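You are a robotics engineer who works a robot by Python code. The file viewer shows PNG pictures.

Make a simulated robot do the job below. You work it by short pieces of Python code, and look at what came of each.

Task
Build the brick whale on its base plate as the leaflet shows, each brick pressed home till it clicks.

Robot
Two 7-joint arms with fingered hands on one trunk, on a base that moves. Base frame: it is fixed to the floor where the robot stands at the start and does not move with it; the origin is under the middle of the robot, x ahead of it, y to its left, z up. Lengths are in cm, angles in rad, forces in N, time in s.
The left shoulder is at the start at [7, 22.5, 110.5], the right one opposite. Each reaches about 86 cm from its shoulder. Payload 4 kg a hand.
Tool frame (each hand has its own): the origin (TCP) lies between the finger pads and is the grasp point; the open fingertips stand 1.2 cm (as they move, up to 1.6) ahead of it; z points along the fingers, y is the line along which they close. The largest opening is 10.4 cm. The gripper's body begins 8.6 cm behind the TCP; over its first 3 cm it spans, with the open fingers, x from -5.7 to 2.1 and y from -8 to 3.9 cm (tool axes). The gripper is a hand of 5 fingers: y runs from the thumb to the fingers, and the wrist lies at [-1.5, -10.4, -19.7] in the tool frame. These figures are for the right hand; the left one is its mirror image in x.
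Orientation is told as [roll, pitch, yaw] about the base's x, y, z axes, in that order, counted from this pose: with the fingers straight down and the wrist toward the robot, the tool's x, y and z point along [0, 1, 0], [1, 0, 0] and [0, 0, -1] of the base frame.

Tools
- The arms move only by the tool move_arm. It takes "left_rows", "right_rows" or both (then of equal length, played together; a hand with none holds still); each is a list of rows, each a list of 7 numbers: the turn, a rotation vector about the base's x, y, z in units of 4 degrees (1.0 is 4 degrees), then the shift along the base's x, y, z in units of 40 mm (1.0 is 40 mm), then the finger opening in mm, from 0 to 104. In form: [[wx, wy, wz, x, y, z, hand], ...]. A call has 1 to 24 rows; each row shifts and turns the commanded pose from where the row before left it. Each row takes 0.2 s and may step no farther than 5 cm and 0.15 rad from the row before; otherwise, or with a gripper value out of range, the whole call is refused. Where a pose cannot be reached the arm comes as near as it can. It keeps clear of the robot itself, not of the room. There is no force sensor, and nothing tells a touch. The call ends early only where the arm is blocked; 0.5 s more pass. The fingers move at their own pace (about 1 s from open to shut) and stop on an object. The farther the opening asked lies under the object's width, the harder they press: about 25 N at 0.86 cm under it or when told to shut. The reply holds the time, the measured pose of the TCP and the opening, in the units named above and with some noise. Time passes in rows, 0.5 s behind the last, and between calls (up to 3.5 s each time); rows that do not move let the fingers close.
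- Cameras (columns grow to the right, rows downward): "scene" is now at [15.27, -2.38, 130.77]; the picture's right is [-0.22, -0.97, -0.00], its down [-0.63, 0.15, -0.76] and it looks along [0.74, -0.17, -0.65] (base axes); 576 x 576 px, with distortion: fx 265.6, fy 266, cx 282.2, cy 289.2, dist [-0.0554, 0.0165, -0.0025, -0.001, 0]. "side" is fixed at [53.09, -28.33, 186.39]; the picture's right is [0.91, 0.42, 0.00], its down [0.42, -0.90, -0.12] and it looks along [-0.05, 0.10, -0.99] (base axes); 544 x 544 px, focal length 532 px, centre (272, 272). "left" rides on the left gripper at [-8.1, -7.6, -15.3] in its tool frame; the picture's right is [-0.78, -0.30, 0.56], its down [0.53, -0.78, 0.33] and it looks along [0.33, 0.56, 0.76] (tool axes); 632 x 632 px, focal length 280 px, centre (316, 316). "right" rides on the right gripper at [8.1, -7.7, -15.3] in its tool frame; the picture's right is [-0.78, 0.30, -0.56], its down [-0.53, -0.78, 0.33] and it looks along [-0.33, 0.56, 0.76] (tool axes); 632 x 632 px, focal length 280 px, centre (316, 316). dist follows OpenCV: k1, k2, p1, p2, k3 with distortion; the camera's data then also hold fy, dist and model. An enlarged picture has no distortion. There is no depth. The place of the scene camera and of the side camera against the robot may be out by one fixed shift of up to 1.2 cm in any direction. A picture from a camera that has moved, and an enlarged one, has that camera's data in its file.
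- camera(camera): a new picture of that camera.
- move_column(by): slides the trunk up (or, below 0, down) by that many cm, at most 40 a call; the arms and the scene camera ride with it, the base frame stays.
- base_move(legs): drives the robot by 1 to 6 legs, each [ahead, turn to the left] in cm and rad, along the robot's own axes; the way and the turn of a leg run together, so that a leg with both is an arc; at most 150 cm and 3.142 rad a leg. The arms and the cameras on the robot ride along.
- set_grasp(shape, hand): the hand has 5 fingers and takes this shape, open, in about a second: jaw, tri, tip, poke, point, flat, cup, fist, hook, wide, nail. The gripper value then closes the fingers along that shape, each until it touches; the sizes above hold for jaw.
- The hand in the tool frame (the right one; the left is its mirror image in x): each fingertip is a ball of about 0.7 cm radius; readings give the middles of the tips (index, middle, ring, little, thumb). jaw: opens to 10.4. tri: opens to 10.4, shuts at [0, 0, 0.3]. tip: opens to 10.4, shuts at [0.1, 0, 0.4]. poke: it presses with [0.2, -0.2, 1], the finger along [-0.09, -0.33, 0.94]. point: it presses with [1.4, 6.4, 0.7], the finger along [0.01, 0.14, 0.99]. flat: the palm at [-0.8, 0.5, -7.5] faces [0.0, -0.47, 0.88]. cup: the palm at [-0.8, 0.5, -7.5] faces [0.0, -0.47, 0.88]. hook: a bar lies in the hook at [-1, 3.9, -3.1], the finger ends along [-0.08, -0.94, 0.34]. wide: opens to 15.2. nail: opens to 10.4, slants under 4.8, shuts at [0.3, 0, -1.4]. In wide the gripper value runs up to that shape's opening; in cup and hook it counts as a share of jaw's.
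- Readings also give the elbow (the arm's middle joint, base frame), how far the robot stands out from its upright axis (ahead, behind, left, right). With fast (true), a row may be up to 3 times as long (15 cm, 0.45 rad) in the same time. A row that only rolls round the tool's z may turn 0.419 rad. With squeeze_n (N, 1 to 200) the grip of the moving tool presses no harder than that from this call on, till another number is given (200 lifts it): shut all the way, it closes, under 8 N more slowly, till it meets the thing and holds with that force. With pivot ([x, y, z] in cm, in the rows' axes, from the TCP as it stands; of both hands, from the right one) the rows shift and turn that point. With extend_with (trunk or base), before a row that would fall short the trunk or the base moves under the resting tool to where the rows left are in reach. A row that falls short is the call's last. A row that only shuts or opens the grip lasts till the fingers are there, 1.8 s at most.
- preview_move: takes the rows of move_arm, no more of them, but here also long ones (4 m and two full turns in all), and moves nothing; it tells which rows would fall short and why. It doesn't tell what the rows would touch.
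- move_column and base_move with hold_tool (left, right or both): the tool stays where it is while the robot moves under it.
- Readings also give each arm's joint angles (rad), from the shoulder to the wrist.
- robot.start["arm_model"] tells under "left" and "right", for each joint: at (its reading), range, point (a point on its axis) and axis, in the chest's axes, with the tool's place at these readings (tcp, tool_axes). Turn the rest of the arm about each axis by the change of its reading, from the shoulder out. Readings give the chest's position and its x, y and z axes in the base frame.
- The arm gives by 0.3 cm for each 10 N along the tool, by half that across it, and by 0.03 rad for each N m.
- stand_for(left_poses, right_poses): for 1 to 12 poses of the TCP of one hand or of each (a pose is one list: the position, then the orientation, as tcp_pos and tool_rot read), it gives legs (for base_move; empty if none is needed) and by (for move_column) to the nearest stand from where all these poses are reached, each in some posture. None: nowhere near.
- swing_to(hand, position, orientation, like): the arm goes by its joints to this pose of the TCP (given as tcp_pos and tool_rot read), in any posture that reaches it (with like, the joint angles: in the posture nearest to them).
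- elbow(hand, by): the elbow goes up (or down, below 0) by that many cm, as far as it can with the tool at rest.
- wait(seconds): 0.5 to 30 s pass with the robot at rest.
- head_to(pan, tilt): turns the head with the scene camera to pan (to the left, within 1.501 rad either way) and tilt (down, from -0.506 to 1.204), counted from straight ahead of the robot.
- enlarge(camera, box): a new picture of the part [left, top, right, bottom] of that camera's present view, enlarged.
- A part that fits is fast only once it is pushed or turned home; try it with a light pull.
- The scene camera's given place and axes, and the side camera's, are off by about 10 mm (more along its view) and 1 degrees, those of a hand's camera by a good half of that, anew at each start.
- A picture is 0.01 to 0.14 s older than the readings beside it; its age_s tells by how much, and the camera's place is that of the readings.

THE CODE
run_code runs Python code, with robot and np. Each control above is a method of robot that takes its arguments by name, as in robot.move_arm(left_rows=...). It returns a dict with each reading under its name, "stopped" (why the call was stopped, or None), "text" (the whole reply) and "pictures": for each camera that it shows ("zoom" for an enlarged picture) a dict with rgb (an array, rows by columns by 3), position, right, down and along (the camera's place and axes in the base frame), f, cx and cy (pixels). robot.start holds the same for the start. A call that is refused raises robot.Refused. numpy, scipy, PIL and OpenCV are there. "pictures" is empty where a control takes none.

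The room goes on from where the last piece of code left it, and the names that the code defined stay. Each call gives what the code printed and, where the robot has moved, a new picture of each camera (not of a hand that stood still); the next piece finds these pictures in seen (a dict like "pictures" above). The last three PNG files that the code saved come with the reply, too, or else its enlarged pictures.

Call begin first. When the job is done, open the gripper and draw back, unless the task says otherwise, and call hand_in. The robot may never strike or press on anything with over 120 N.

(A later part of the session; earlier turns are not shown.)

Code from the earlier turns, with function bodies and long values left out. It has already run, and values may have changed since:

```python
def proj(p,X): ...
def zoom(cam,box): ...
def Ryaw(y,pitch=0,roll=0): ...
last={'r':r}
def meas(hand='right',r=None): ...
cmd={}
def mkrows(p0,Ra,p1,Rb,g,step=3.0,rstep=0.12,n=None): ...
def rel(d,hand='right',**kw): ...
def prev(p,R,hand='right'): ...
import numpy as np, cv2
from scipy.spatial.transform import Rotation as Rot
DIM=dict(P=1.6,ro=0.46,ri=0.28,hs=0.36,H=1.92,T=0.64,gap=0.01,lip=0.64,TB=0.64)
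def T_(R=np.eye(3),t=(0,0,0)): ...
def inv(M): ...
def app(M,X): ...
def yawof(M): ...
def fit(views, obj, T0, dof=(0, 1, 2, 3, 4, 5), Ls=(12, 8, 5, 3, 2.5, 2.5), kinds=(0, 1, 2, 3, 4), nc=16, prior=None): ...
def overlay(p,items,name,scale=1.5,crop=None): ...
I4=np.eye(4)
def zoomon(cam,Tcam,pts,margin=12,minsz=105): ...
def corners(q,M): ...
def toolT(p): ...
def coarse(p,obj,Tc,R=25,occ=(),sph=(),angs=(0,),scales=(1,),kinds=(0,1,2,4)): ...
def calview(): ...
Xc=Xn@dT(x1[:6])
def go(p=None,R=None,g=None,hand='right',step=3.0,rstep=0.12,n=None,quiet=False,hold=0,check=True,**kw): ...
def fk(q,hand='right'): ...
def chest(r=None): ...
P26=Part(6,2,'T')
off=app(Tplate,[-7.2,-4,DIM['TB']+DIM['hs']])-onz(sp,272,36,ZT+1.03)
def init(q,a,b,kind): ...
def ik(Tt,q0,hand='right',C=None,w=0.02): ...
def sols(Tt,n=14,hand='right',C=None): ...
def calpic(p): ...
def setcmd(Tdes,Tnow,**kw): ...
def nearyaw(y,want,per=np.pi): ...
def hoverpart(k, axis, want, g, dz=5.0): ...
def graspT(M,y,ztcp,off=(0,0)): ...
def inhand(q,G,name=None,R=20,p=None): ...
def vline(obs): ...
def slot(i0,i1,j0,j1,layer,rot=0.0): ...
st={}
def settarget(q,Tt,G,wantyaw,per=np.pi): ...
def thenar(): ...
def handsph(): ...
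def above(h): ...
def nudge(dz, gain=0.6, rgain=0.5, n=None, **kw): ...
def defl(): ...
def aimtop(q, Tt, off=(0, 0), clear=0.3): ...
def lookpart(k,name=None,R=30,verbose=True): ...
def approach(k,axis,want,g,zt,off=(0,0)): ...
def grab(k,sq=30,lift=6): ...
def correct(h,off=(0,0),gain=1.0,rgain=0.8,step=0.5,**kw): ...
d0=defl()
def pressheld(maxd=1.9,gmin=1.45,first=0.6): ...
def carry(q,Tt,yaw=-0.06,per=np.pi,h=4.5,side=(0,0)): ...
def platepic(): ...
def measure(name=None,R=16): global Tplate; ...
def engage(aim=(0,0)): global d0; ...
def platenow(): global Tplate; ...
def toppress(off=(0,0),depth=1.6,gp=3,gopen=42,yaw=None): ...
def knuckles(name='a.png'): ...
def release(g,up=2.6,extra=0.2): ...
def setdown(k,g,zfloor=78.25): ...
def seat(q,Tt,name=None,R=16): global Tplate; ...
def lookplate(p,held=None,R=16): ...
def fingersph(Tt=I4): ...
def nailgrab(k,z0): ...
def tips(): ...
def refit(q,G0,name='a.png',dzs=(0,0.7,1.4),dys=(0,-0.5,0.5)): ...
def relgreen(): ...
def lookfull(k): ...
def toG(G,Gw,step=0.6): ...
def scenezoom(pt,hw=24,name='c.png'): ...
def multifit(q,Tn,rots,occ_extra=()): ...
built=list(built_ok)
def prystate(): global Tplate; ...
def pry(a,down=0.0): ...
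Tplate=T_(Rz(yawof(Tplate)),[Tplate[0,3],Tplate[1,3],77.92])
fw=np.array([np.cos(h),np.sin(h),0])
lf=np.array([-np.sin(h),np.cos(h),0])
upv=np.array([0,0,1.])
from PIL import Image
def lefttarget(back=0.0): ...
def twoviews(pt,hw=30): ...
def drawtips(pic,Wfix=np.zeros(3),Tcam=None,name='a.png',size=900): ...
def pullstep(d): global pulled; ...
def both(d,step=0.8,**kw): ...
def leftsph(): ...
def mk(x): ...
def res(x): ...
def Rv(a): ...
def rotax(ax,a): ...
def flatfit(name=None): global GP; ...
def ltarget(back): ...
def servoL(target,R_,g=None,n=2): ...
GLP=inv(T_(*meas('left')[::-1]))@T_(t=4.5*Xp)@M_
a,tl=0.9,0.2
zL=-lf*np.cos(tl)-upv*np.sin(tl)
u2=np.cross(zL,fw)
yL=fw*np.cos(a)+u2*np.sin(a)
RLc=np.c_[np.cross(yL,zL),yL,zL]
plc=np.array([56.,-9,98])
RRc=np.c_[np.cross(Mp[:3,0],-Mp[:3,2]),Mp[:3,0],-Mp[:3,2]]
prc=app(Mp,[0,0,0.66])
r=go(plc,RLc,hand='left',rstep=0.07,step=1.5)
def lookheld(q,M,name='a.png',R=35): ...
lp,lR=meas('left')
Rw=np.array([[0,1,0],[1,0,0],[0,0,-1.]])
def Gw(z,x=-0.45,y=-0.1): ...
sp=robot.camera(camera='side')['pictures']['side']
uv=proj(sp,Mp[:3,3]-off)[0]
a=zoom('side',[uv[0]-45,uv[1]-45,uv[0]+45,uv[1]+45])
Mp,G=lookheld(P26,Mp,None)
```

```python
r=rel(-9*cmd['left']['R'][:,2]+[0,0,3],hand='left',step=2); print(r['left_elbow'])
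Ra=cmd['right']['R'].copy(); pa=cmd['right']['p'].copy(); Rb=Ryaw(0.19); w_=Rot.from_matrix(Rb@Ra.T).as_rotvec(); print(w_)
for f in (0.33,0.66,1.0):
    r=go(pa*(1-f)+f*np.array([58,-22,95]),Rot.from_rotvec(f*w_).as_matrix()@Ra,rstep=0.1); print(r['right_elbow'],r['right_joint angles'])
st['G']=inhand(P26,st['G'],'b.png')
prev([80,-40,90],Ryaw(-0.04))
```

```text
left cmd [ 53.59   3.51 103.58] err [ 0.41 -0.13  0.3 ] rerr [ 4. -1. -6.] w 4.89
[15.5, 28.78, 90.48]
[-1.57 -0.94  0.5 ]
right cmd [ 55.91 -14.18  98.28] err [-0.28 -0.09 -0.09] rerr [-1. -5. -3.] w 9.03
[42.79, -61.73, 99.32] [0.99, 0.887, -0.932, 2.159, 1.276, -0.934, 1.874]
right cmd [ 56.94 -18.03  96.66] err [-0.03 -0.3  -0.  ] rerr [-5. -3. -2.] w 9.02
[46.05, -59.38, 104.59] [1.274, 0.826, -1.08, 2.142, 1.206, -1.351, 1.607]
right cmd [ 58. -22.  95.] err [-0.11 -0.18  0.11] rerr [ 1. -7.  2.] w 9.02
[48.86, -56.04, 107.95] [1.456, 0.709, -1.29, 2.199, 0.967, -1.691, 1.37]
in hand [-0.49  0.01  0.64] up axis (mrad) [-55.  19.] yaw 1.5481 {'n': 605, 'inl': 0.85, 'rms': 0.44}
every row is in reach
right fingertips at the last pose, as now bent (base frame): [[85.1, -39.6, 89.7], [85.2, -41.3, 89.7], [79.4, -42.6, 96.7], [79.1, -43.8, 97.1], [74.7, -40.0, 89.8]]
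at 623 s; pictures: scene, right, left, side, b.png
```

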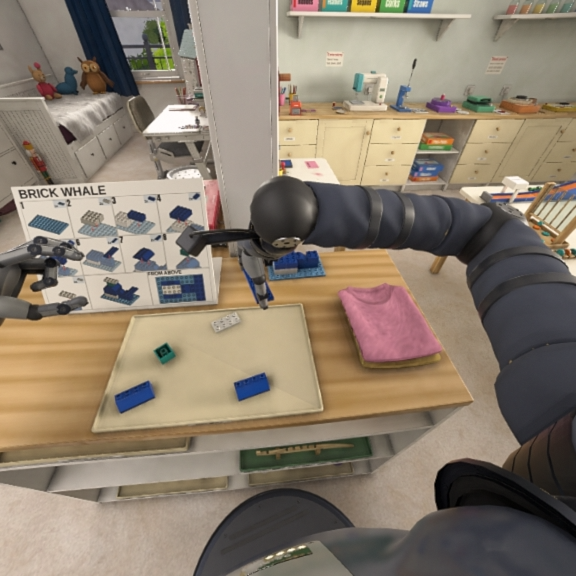

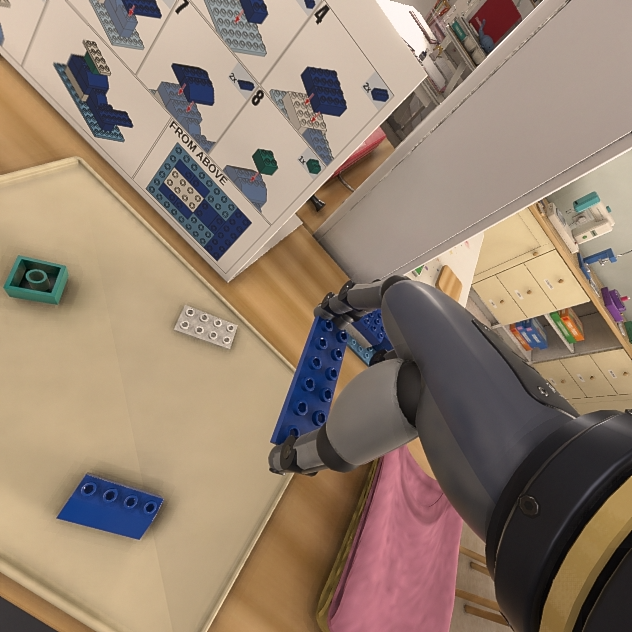

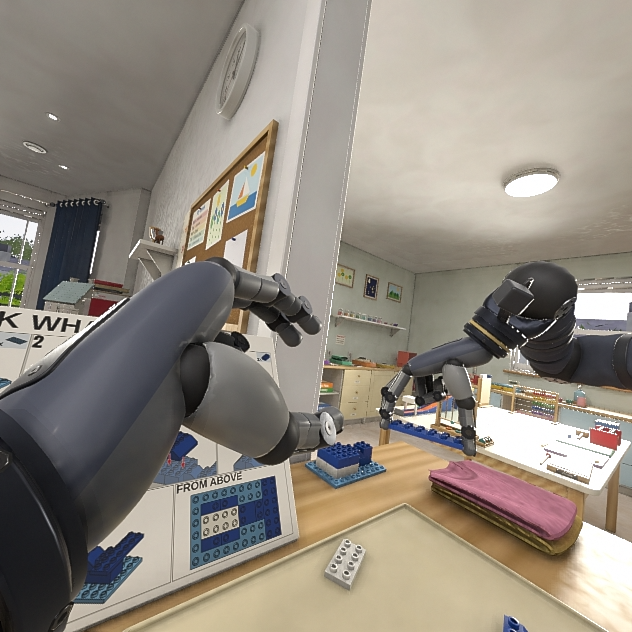

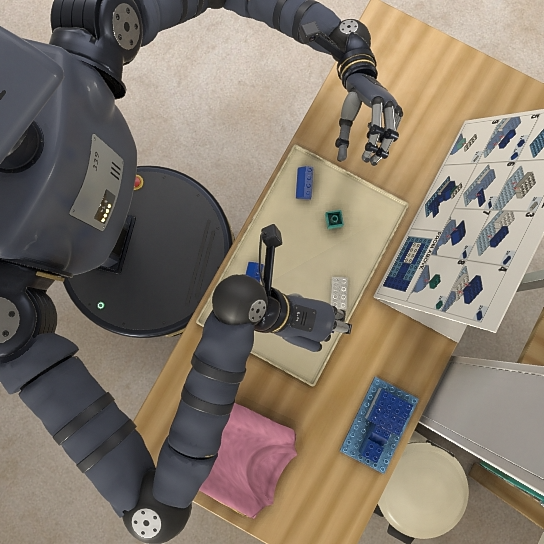

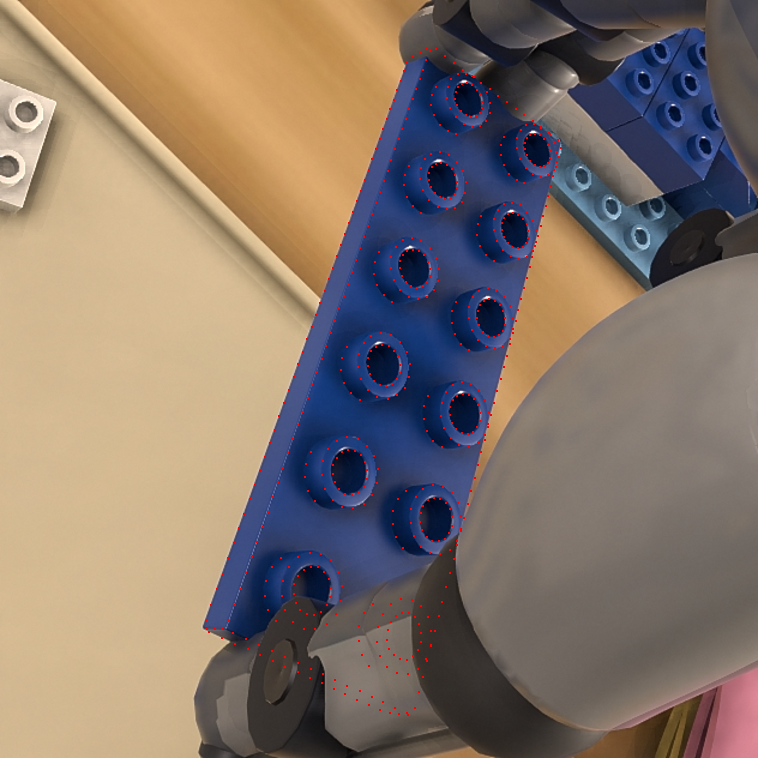

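```python
carry(P26,slot(8,9,0,5,2,np.pi/2),yaw=-0.04,h=4.0)
correct(1.8,step=0.8); E=measure()
correct(0.9); E=measure('a.png'); tips()
```

```text
in hand [-0.49  0.01  0.63] up axis (mrad) [-52.  19.] yaw 1.5484 {'n': 606, 'inl': 0.86, 'rms': 0.41}
tool yaw -0.052
off [0.388, -0.201, 3.926] rot [-2. -9. -1.] | G [-0.46  0.01  0.62] | plate [ 80.03 -34.9   78.01] -1.599 | 0.91 0.83 574
off [0.011, 0.182, 1.861] rot [-3. -4. -2.] | G [-0.46  0.    0.61] | plate [ 80.12 -34.94  77.89] -1.6 | 0.9 0.84 577
off [-0.015, -0.074, 0.906] rot [-2. -6. -3.] | G [-0.46  0.    0.61] | plate [ 80.13 -34.84  77.95] -1.601 | 0.9 0.84 577
w 9.02 [[0.94, 5.22, 0.35], [-0.86, 5.32, 0.42], [0.05, -5.15, 0.31]]
at 629 s; pictures: scene, right, side, a.png
```

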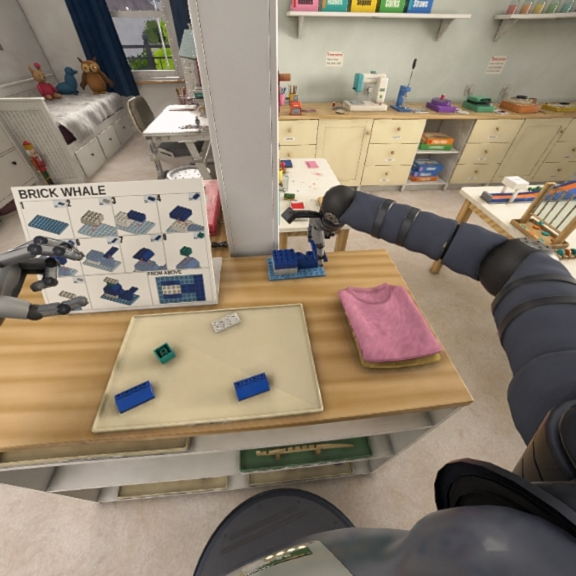

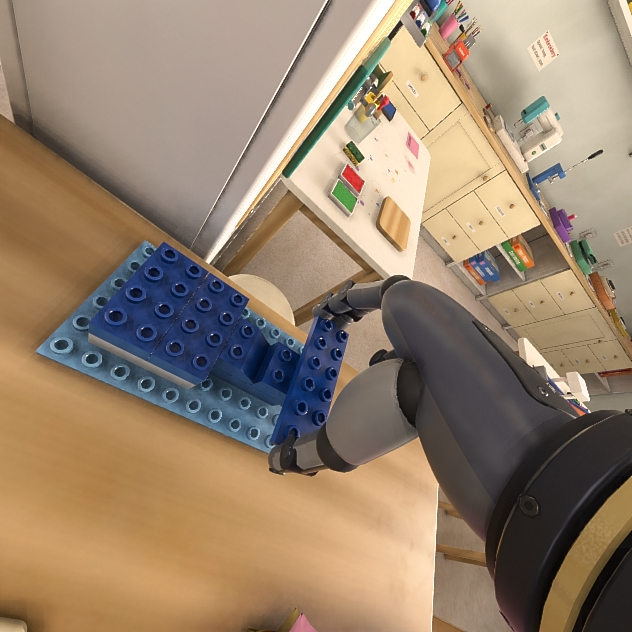

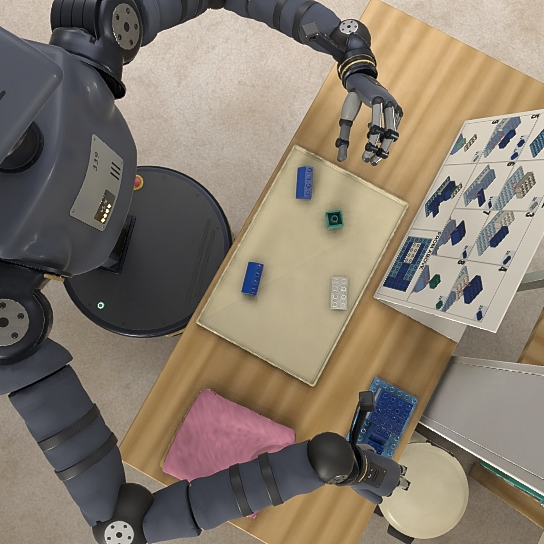

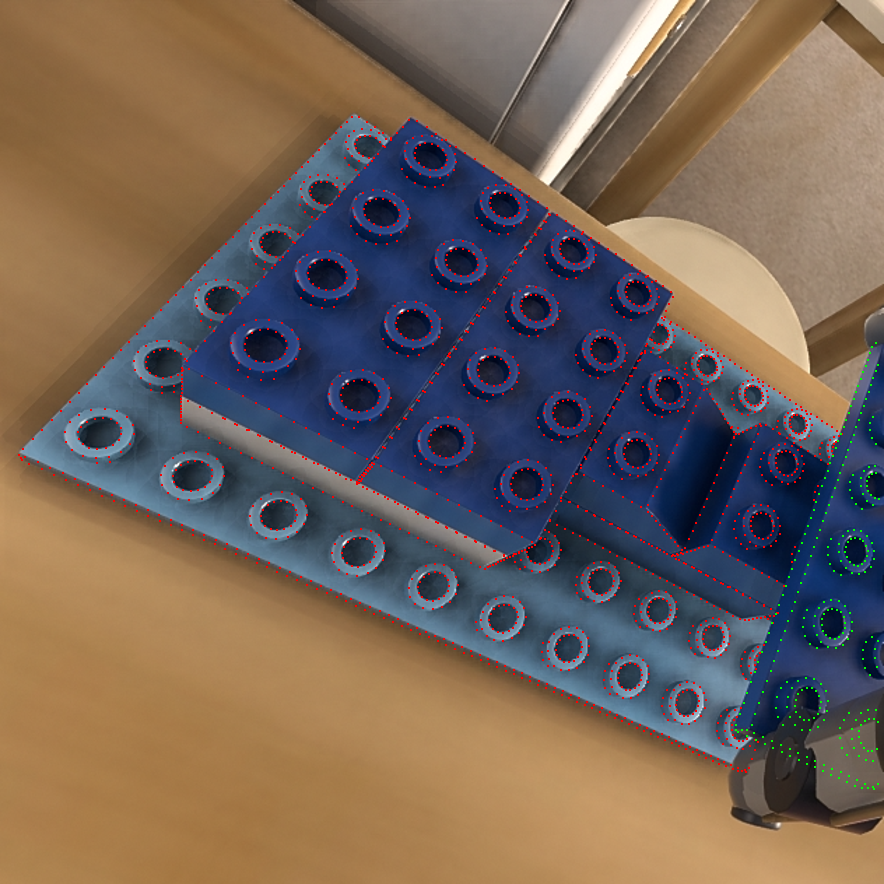

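```python
E=engage(); print('defl',defl()-d0); tips()
sz=scenezoom(app(Tplate,st['Tt'][:3,3]),20,'c.png')
for i in range(3):
    nudge(0.15,gain=0.3,rgain=0.3); E=measure('a.png'); d=defl()-d0; print('   defl',round(d,2), 'up',np.round(1000*st['G'][:2,2]))
    if E[2,3]<0.05 or st['G'][2,3]<0.47 or d>0.5 or abs(E[:2,3]).max()>0.14: break
tips(); sz=scenezoom(app(Tplate,st['Tt'][:3,3]),20,'b.png')
```

```text
off [-0.028, -0.051, 0.54] rot [-1.  8. -4.] | G [-0.46 -0.    0.61] | plate [ 80.14 -34.91  77.93] -1.601 | 0.91 0.85 576
off [-0.054, -0.031, 0.395] rot [-1.  9. -5.] | G [-0.47 -0.    0.61] | plate [ 80.09 -34.96  77.81] -1.6 | 0.9 0.84 576
off [0.027, 0.034, 0.282] rot [ 7. 12.  4.] | G [-0.47  0.    0.59] | plate [ 80.19 -34.76  77.98] -1.605 | 0.9 0.84 574
defl 0.1178637503587737
w 9.01 [[0.77, 5.26, 0.49], [-0.86, 5.32, 0.42], [0.05, -5.15, 0.31]]
off [0.028, 0.037, 0.243] rot [ 6. 32.  1.] | G [-0.47  0.    0.57] | plate [ 80.17 -34.77  77.96] -1.602 | 0.91 0.84 571
   defl 0.22 up [-78.  22.]
off [0.02, 0.038, -0.034] rot [ 5. 27.  8.] | G [-0.51  0.    0.56] | plate [ 80.01 -34.85  78.  ] -1.601 | 0.9 0.85 564
   defl 0.14 up [-82.  21.]
w 9.01 [[0.9, 5.18, 0.46], [-0.86, 5.32, 0.42], [-0.09, -5.13, 0.25]]
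at 632 s; pictures: scene, right, side, c.png, a.png, b.png
```

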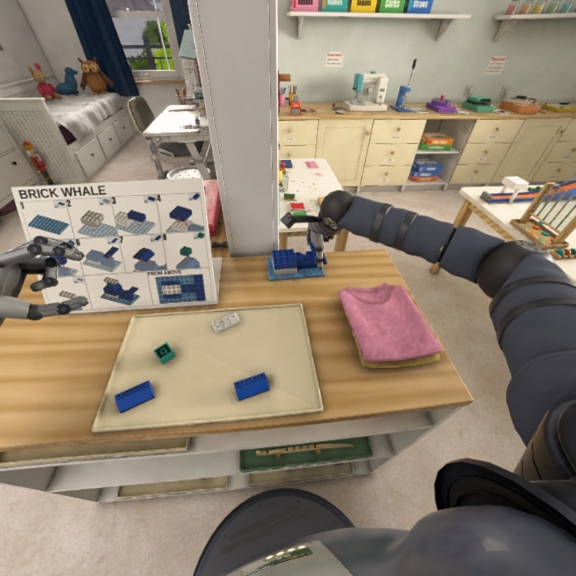

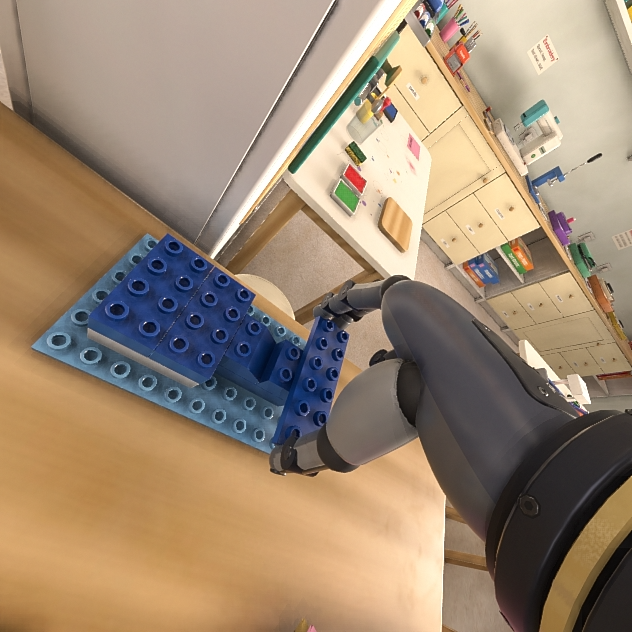

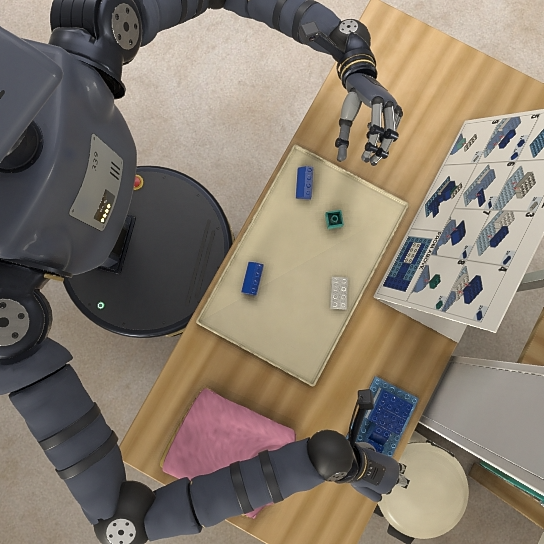

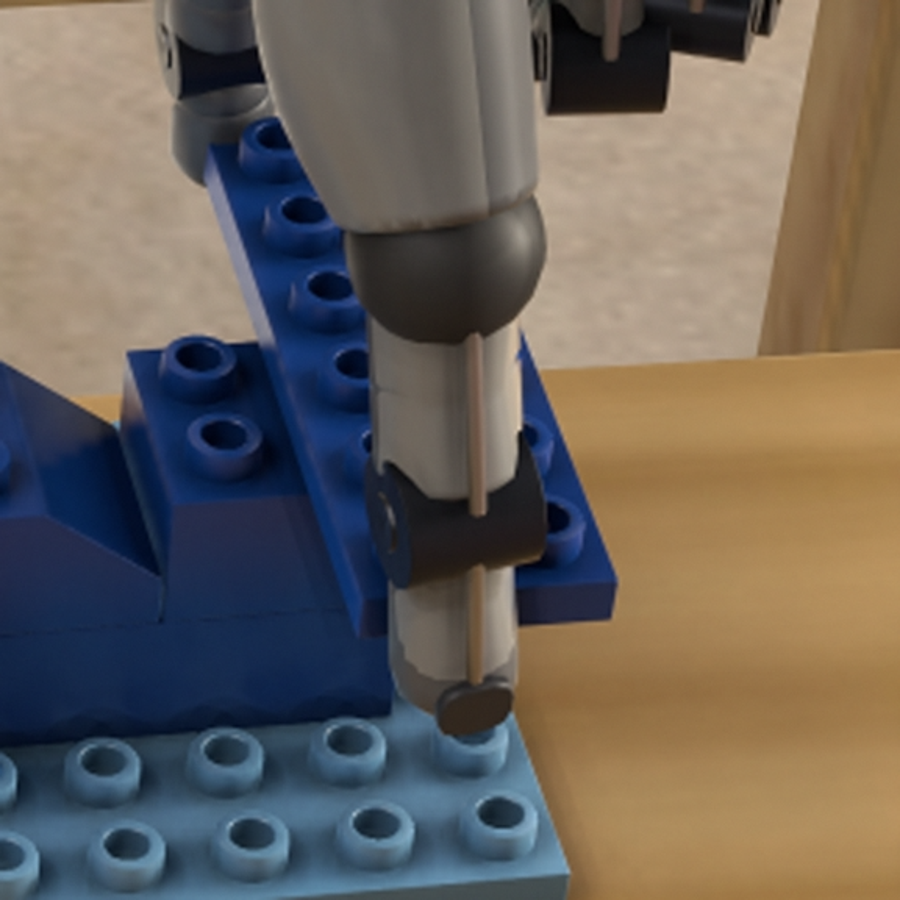

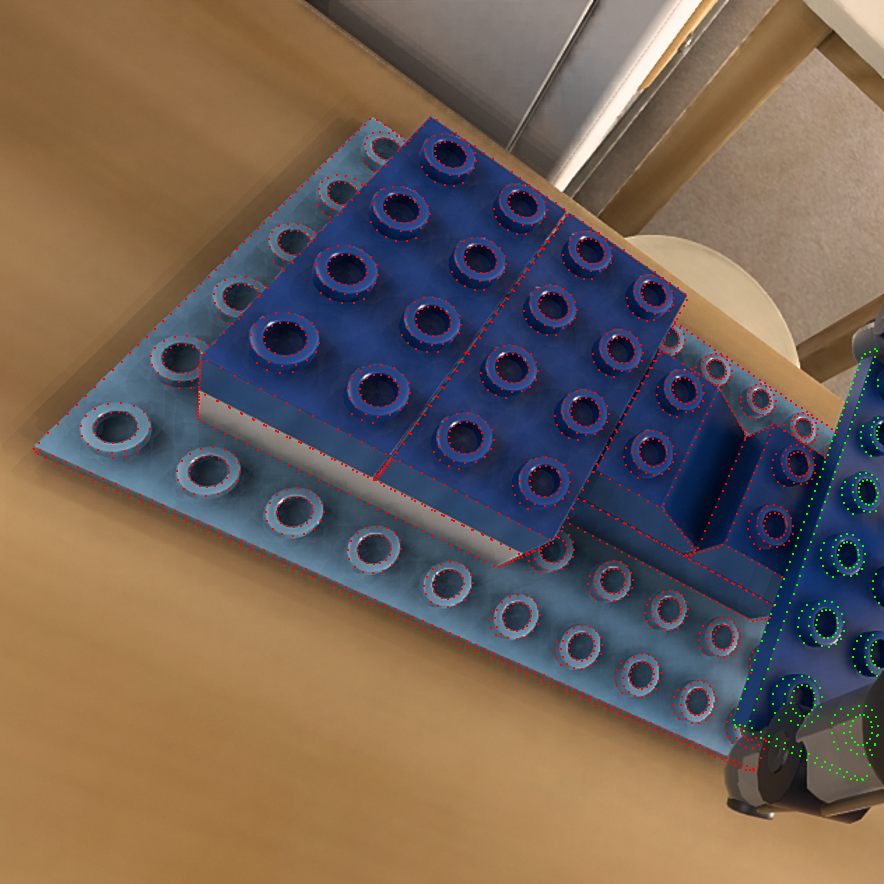

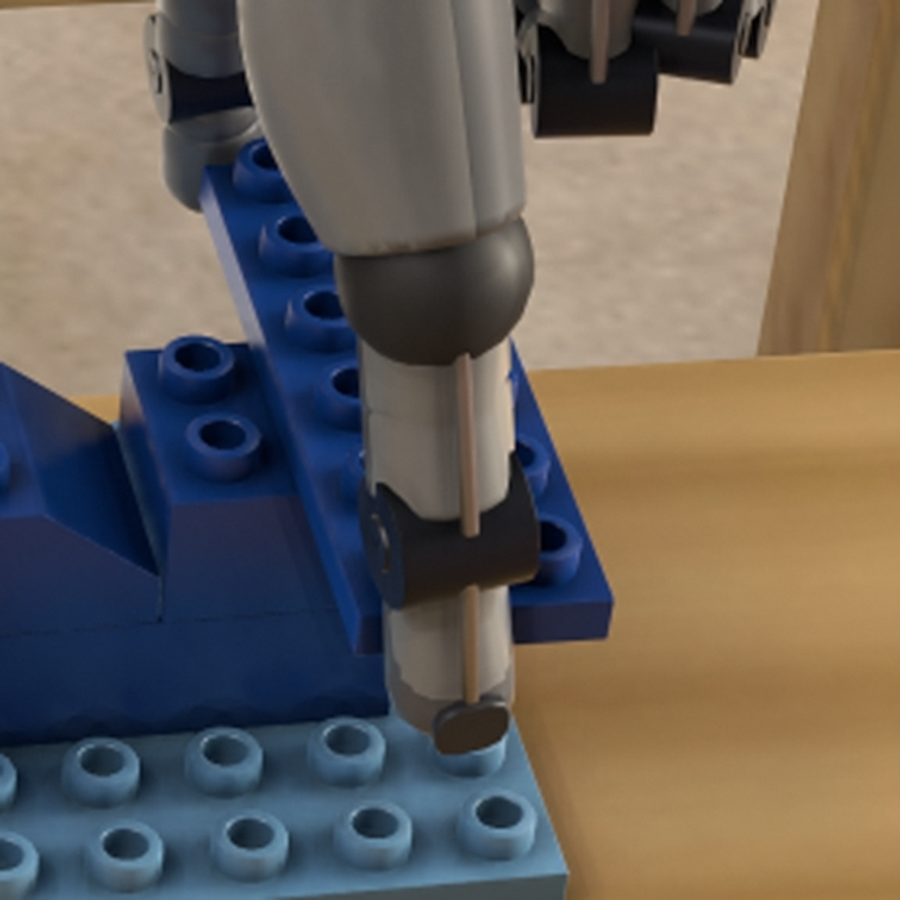

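```python
nudge(0.15,gain=0,rgain=0); E=measure(); print('defl',defl()-d0)
rel([0,0,max(0,defl()-d0-0.05)],step=0.3,quiet=True)
go(cmd['right']['p']+cmd['right']['R']@np.array([0,0.08,0]),g=104,n=2,hold=3,quiet=True); tips()
rel([0,0,3.0],step=0.5,quiet=True)
seat(P26,st['Tt'],'a.png'); sz=scenezoom(app(Tplate,st['Tt'][:3,3]),20,'b.png')
```

```text
off [0.024, 0.041, -0.037] rot [-0. 24.  9.] | G [-0.5   0.    0.56] | plate [ 80.03 -34.84  77.99] -1.601 | 0.9 0.85 564
defl 0.2678637503587936
w 9.58 [[0.91, 5.91, 0.26], [-0.83, 5.94, 0.39], [0.02, -6.03, 0.15]]
SEAT free [0.002, 0.016, -0.074] [-2. 28.  8.] | on studs: gap -0.05 tilt [-12.  19.] | plate [ 80.05 -34.87  77.91] -1.603 | 0.9 0.87 0.75 635
at 644 s; pictures: scene, right, side, a.png, b.png
```

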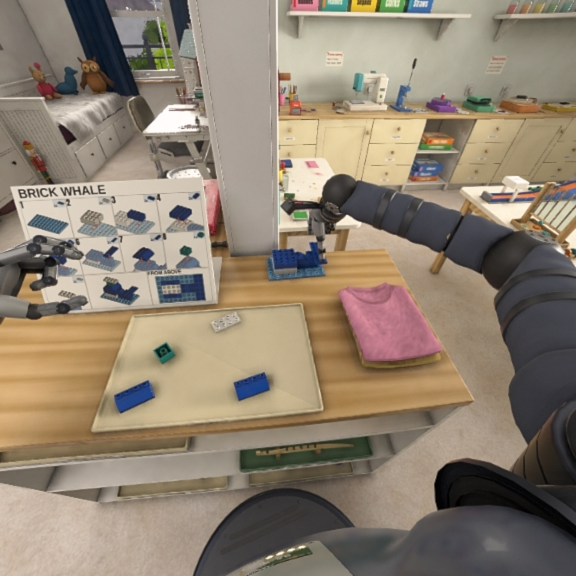

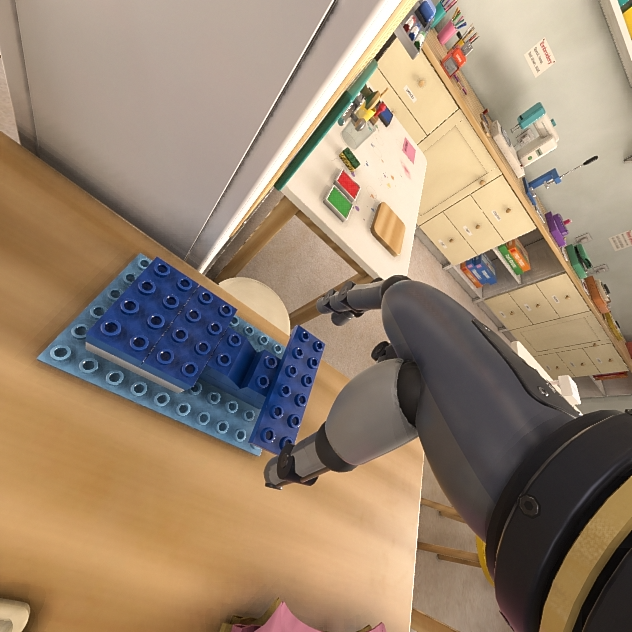

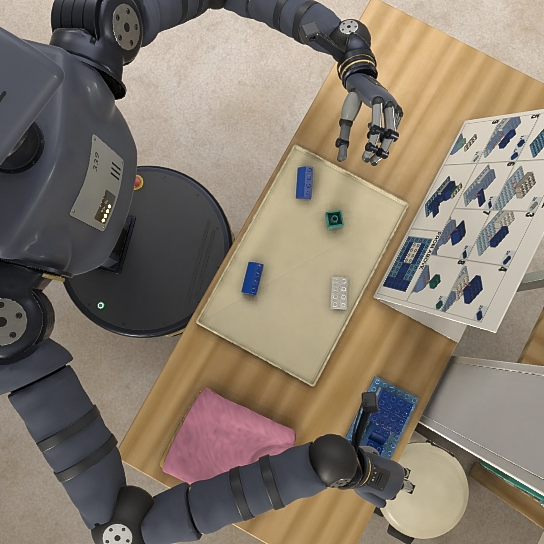

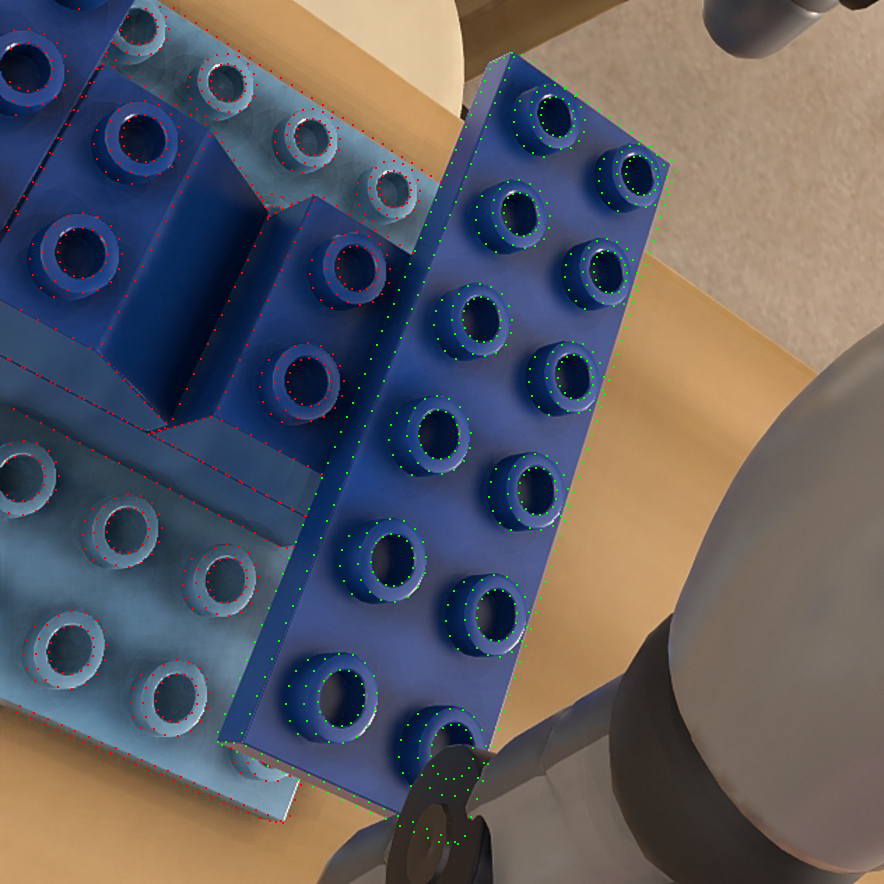

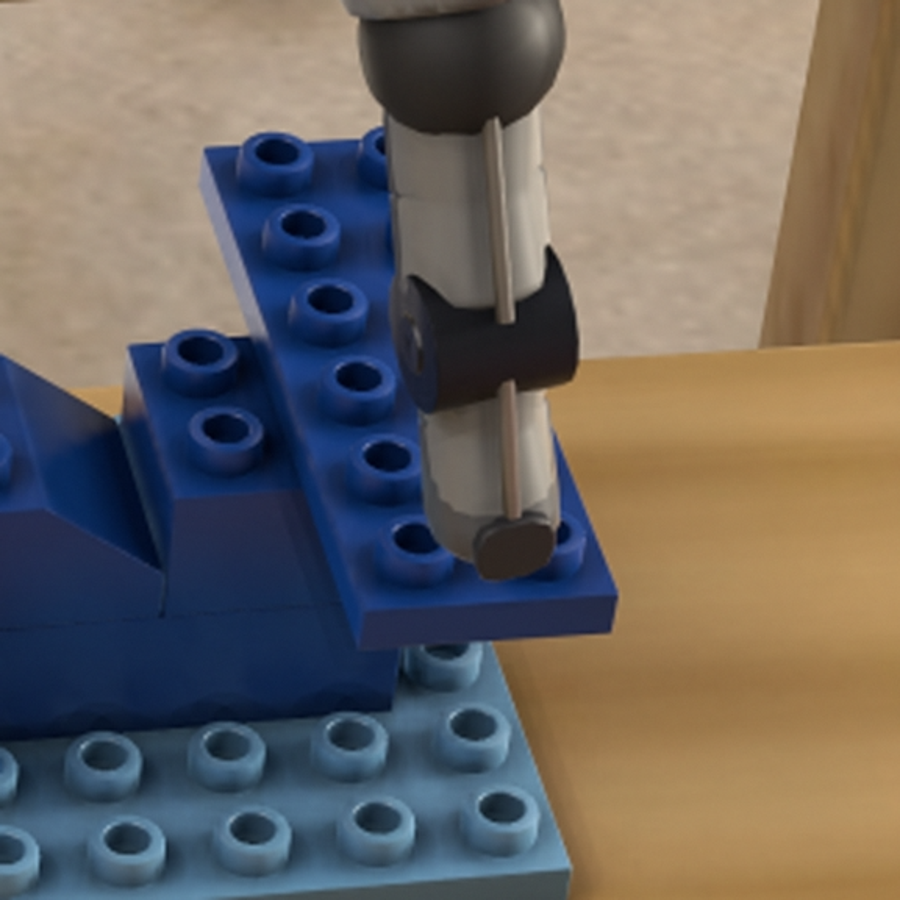

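```python
def tipnow(i,n=3):
    v=[]
    for k in range(n):
        r=robot.wait(seconds=0.5) if k else last['r']; v.append(r['right_fingertips'][i])
    return np.mean(v,0)
def thumbpress(pt,depth,tipv,clears=(0.9,0.4),lift=1.3):
    # pt: stud top in the base plate's frame
    for clear in clears:
        Pt=platenow(); X=app(Pt,pt); c=cmd['right']; up=Pt[:3,2]
        go(c['p']+c['R']@(X+up*(0.64+clear)-tipv),step=0.6,quiet=True)
    Pt=platenow(); t=app(inv(Pt),tipv)-pt; dd=defl(); print('tip over stud',t)
    rel(Tplate[:3,:3]@np.r_[-0.7*t[:2],0]+[0,0,-(t[2]-0.64)],step=0.25,quiet=True); rel([0,0,-depth],step=0.2,quiet=True)
    Pt=platenow(); print('pressed at',app(inv(Pt),tipv)-pt,'defl',round(defl()-dd,2)); tips()
    rel([0,0,depth+lift],step=0.5,quiet=True)
go(R=Ryaw(-0.04),g=62,hold=2,quiet=True); tv=tipnow(4); print(tv)
def stud(i,j,ztop): return np.array([(i-4.5)*1.6,(j-2.5)*1.6,ztop+DIM['hs']])
zt=0.62+1.92*2+0.62
thumbpress(stud(8,2,zt),0.8,tv)
thumbpress(stud(8,3,zt),0.8,tv,clears=(0.5,))
rel([-3,0,1.0],step=1,quiet=True)
seat(P26,st['Tt'],'a.png'); sz=scenezoom(app(Tplate,st['Tt'][:3,3]),20,'b.png')
```

```text
[ 0.03 -3.75  0.27]
tip over stud [-0.05 -0.02  1.11]
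pressed at [-0.18  0.09  0.59] defl 0.71
w 6.17 [[0.85, 3.85, 0.37], [-0.93, 3.77, 0.38], [-0.08, -3.94, 0.24]]
tip over stud [ 0.01 -0.01  1.21]
pressed at [-0.17 -0.06  0.55] defl 0.72
w 6.12 [[0.85, 3.85, 0.37], [-0.93, 3.77, 0.38], [-0.09, -3.92, 0.29]]
SEAT free [0.01, 0.02, -0.012] [4. 8. 5.] | on studs: gap 0.031 tilt [-5.  1.] | plate [ 80.04 -34.88  77.9 ] -1.603 | 0.93 0.88 0.83 579
at 660 s; pictures: scene, right, side, a.png, b.png
```

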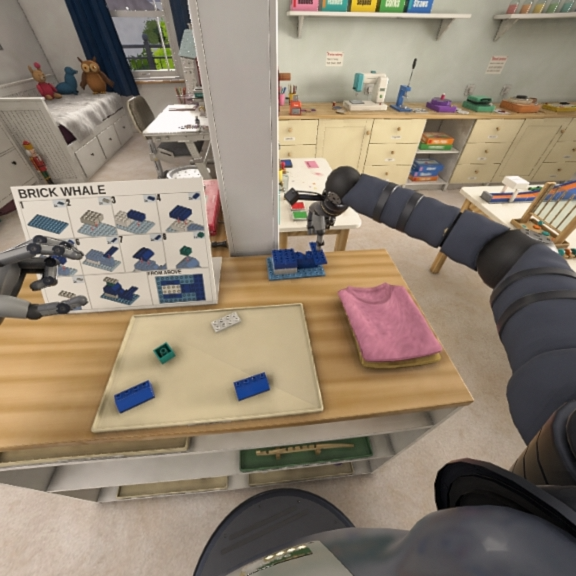

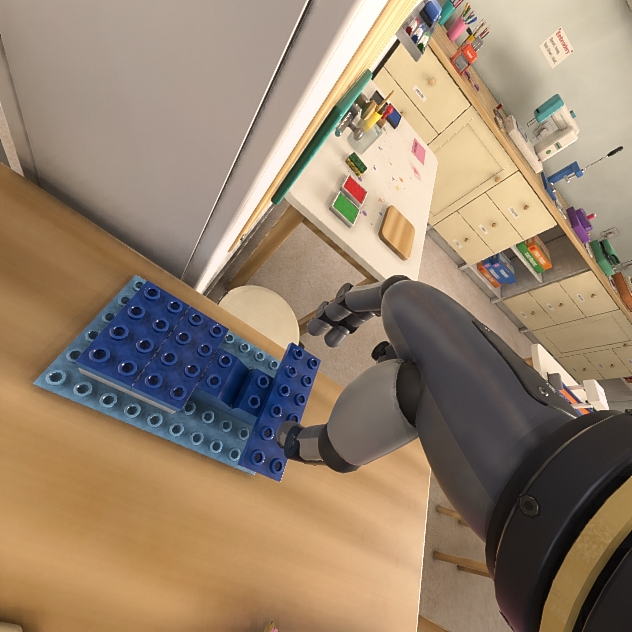

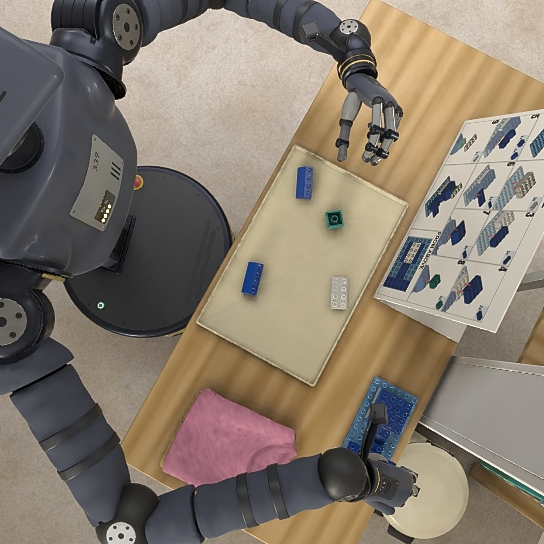

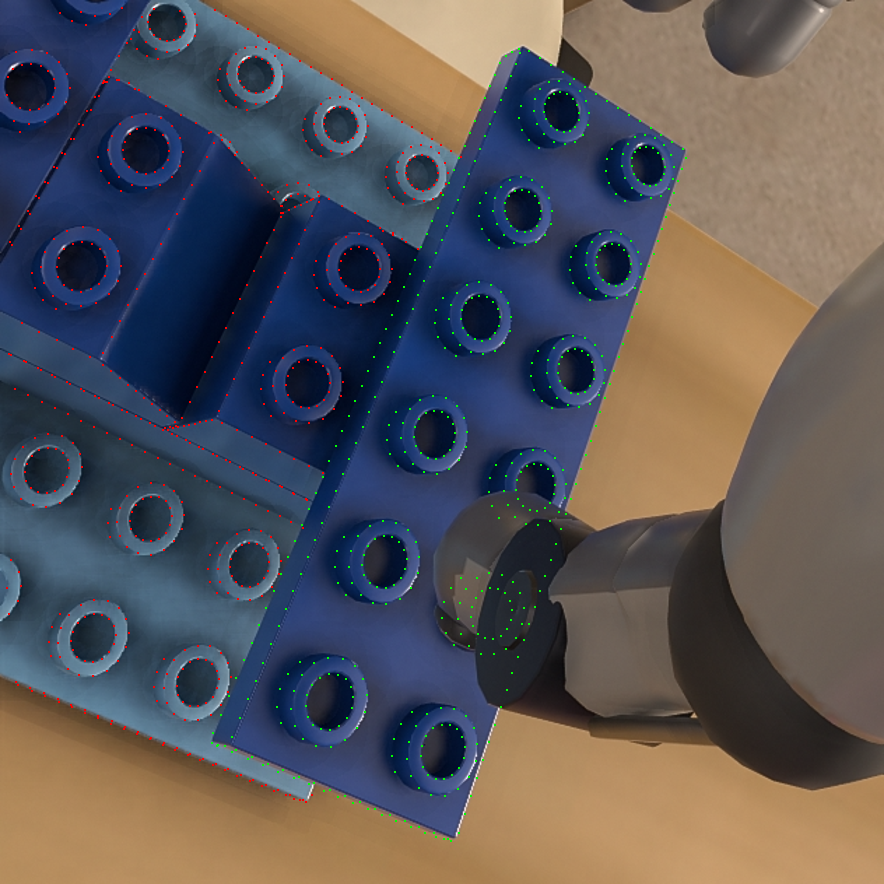

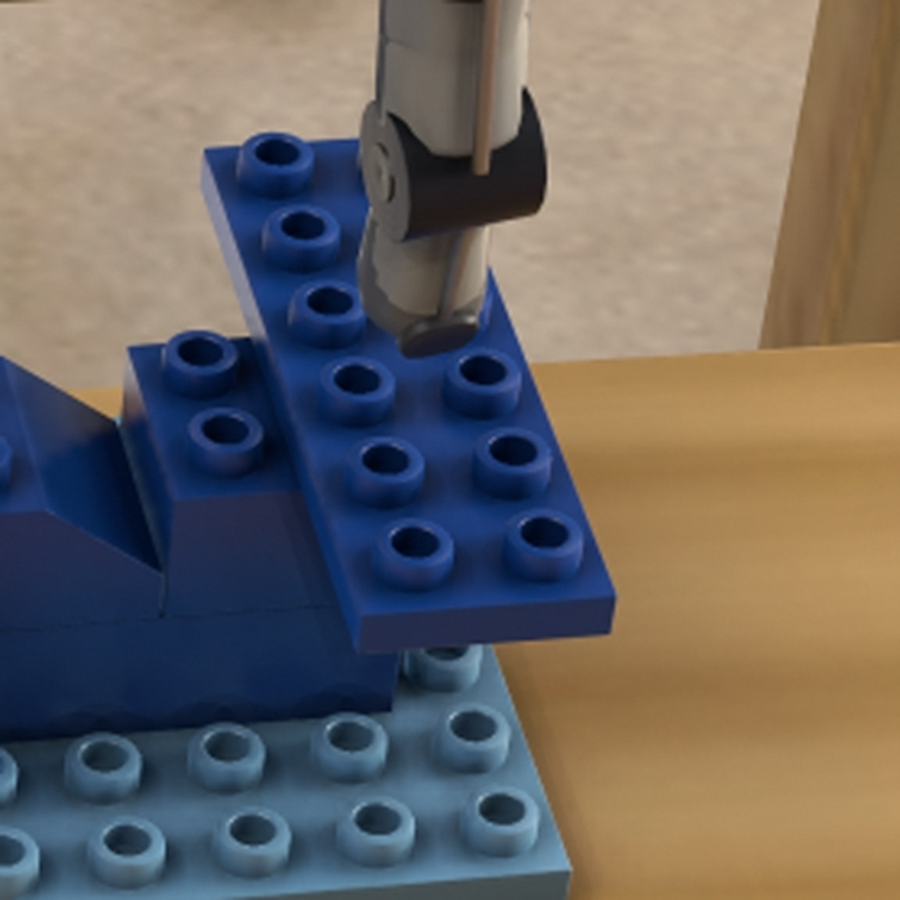

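```python
built.append((P26,st['Tt']))
go([70,-36,91],Ryaw(0.0),quiet=True); go([58,-24,92],Ryaw(0.3),g=76,quiet=True)
def prevchain(poses,hand='right'):
    c=cmd[hand]; p,R=c['p'],c['R']; rows=[]; idx=[]
    for pp,RRr in poses:
        rows+=mkrows(p,R,pp,RRr,c['g'],step=15,rstep=0.6); p,R=np.array(pp,float),RRr; idx.append(len(rows))
    print(idx,robot.preview_move(**{hand+'_rows':rows})['text'].split('\n')[0])
prevchain([([45,-19.2,86],Ryaw(-1.37)),([45,-19.2,80],Ryaw(-1.37))])
prevchain([([46.5,3.3,86],Ryaw(-1.22)),([46.5,3.3,80],Ryaw(-1.22))])
for yy in (2.4,2.6):
    prevchain([([46.5,3.3,86],Ryaw(1.92)),([46.5,3.3,80],Ryaw(1.92)),([52,-11,84],Ryaw(yy)),([52,-11,80],Ryaw(yy)),([52,-11,86],Ryaw(1.0)),([52,-11,86],Ryaw(yy-np.pi)),([52,-11,80],Ryaw(yy-np.pi))])
print(last['r']['right_joint angles'])
```

```text
[3, 4] right hand would fall short: row 3, 4 (row 3: the arm would meet the robot's body; short by 0.6 cm and 0.07 rad; another posture of the arm reaches the last pose; with extend_with the robot looks for a place from which the rows are in reach)
[3, 4] right hand would fall short: row 3, 4 (row 3: the arm would meet the robot's body; short by 3.7 cm and 0.175 rad; no clear posture reaches the last pose from here; it does with the tool turned by [0.244, 0.087, 0.0] rad about the base axes; with extend_with the robot looks for a place from which the rows are in reach)
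[3, 4, 6, 7, 10, 13, 14] every row is in reach
[3, 4, 6, 7, 10, 13, 14] every row is in reach
[1.361, 0.815, -1.283, 2.241, 0.922, -1.567, 1.236]
at 663 s; pictures: scene, right, side
```

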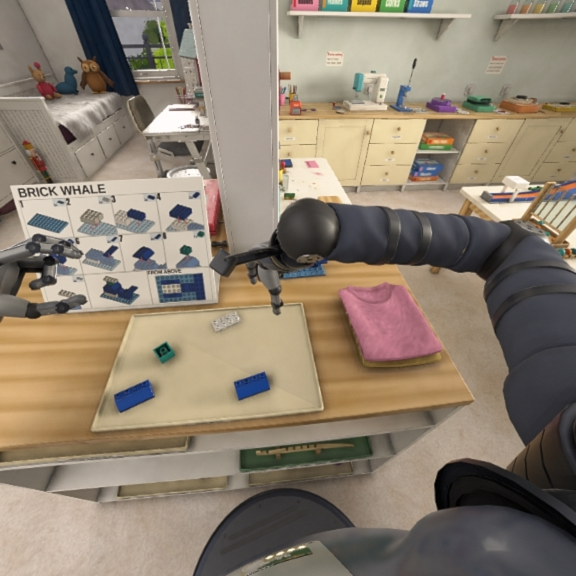

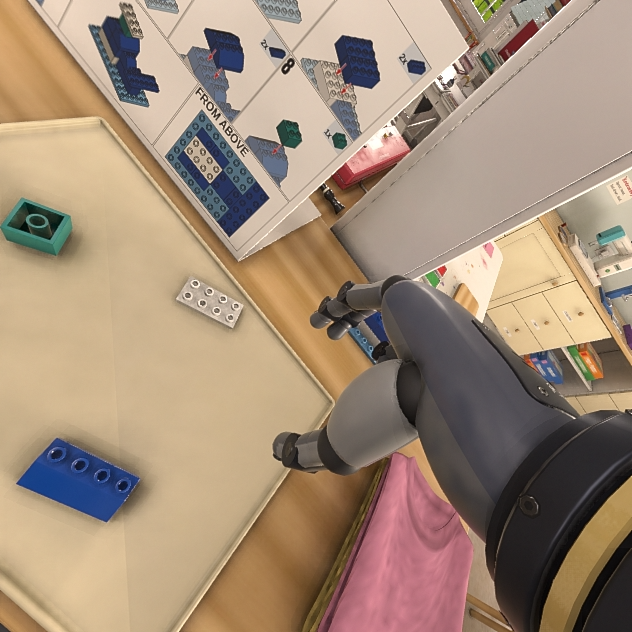

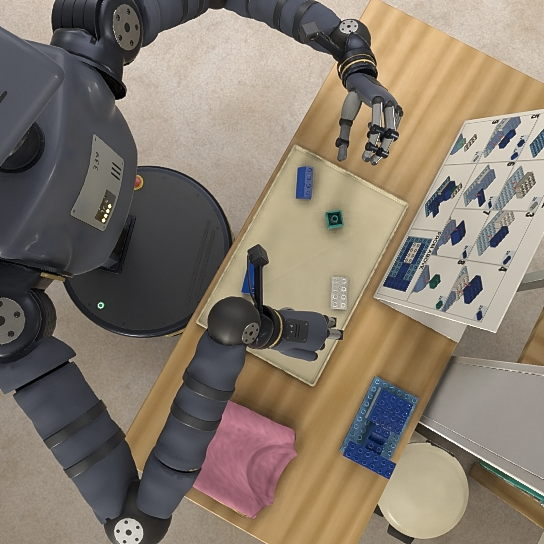

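```python
prev([44,30,106],cmd['left']['R'],'left')
try: r=go([46,27,106],hand='left'); print(r['left_elbow'],r['left_joint angles'])
except Exception as e: print(e); raise
go([50,-8,91],Ryaw(1.2),quiet=True); go([46.5,3.3,88],Ryaw(1.92),quiet=True)
b=approach('S1',1,1.92,78,1.42,off=(-0.3,0)); print(last['r']['right_elbow'],last['r']['right_joint angles'])
```

```text
every row is in reach
left fingertips at the last pose, as now bent (base frame): [[45.7, 29.2, 109.0], [47.0, 29.7, 107.9], [44.7, 35.9, 105.1], [45.2, 36.9, 104.4], [42.2, 29.8, 103.5]]
left cmd [ 46.  27. 106.] err [ 0.26 -0.02  0.18] rerr [ 3. -2. -7.] w 4.89
[9.65, 32.61, 96.51] [0.195, 1.107, 0.093, 1.368, -0.239, 1.358, 2.388]
S1 [46.75  3.03 78.33] [-0.002, 0.002, -2.773] {'n': 336, 'inl': 0.91, 'rms': 0.38} in tool [-0.02 -0.44  7.5 ]
S1 [46.87  2.84 78.21] [-0.002, 0.003, -2.772] {'n': 339, 'inl': 0.92, 'rms': 0.36} in tool [0.34 0.05 5.27]
S1 [46.73  3.11 78.03] [-0.004, 0.004, -2.773] {'n': 339, 'inl': 0.94, 'rms': 0.35} in tool [0.22 0.05 4.16]
S1 [46.85  3.07 78.21] [-0.004, 0.007, -2.771] {'n': 329, 'inl': 0.91, 'rms': 0.4} in tool [0.27 0.02 1.17]
grasp point in tool [-0.03  0.03  1.17] defl 0.18
[49.97, -37.26, 98.57] [1.194, 0.117, -1.454, 1.511, 1.463, -1.012, -0.457]
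at 673 s; pictures: scene, right, left, side, a.png
```

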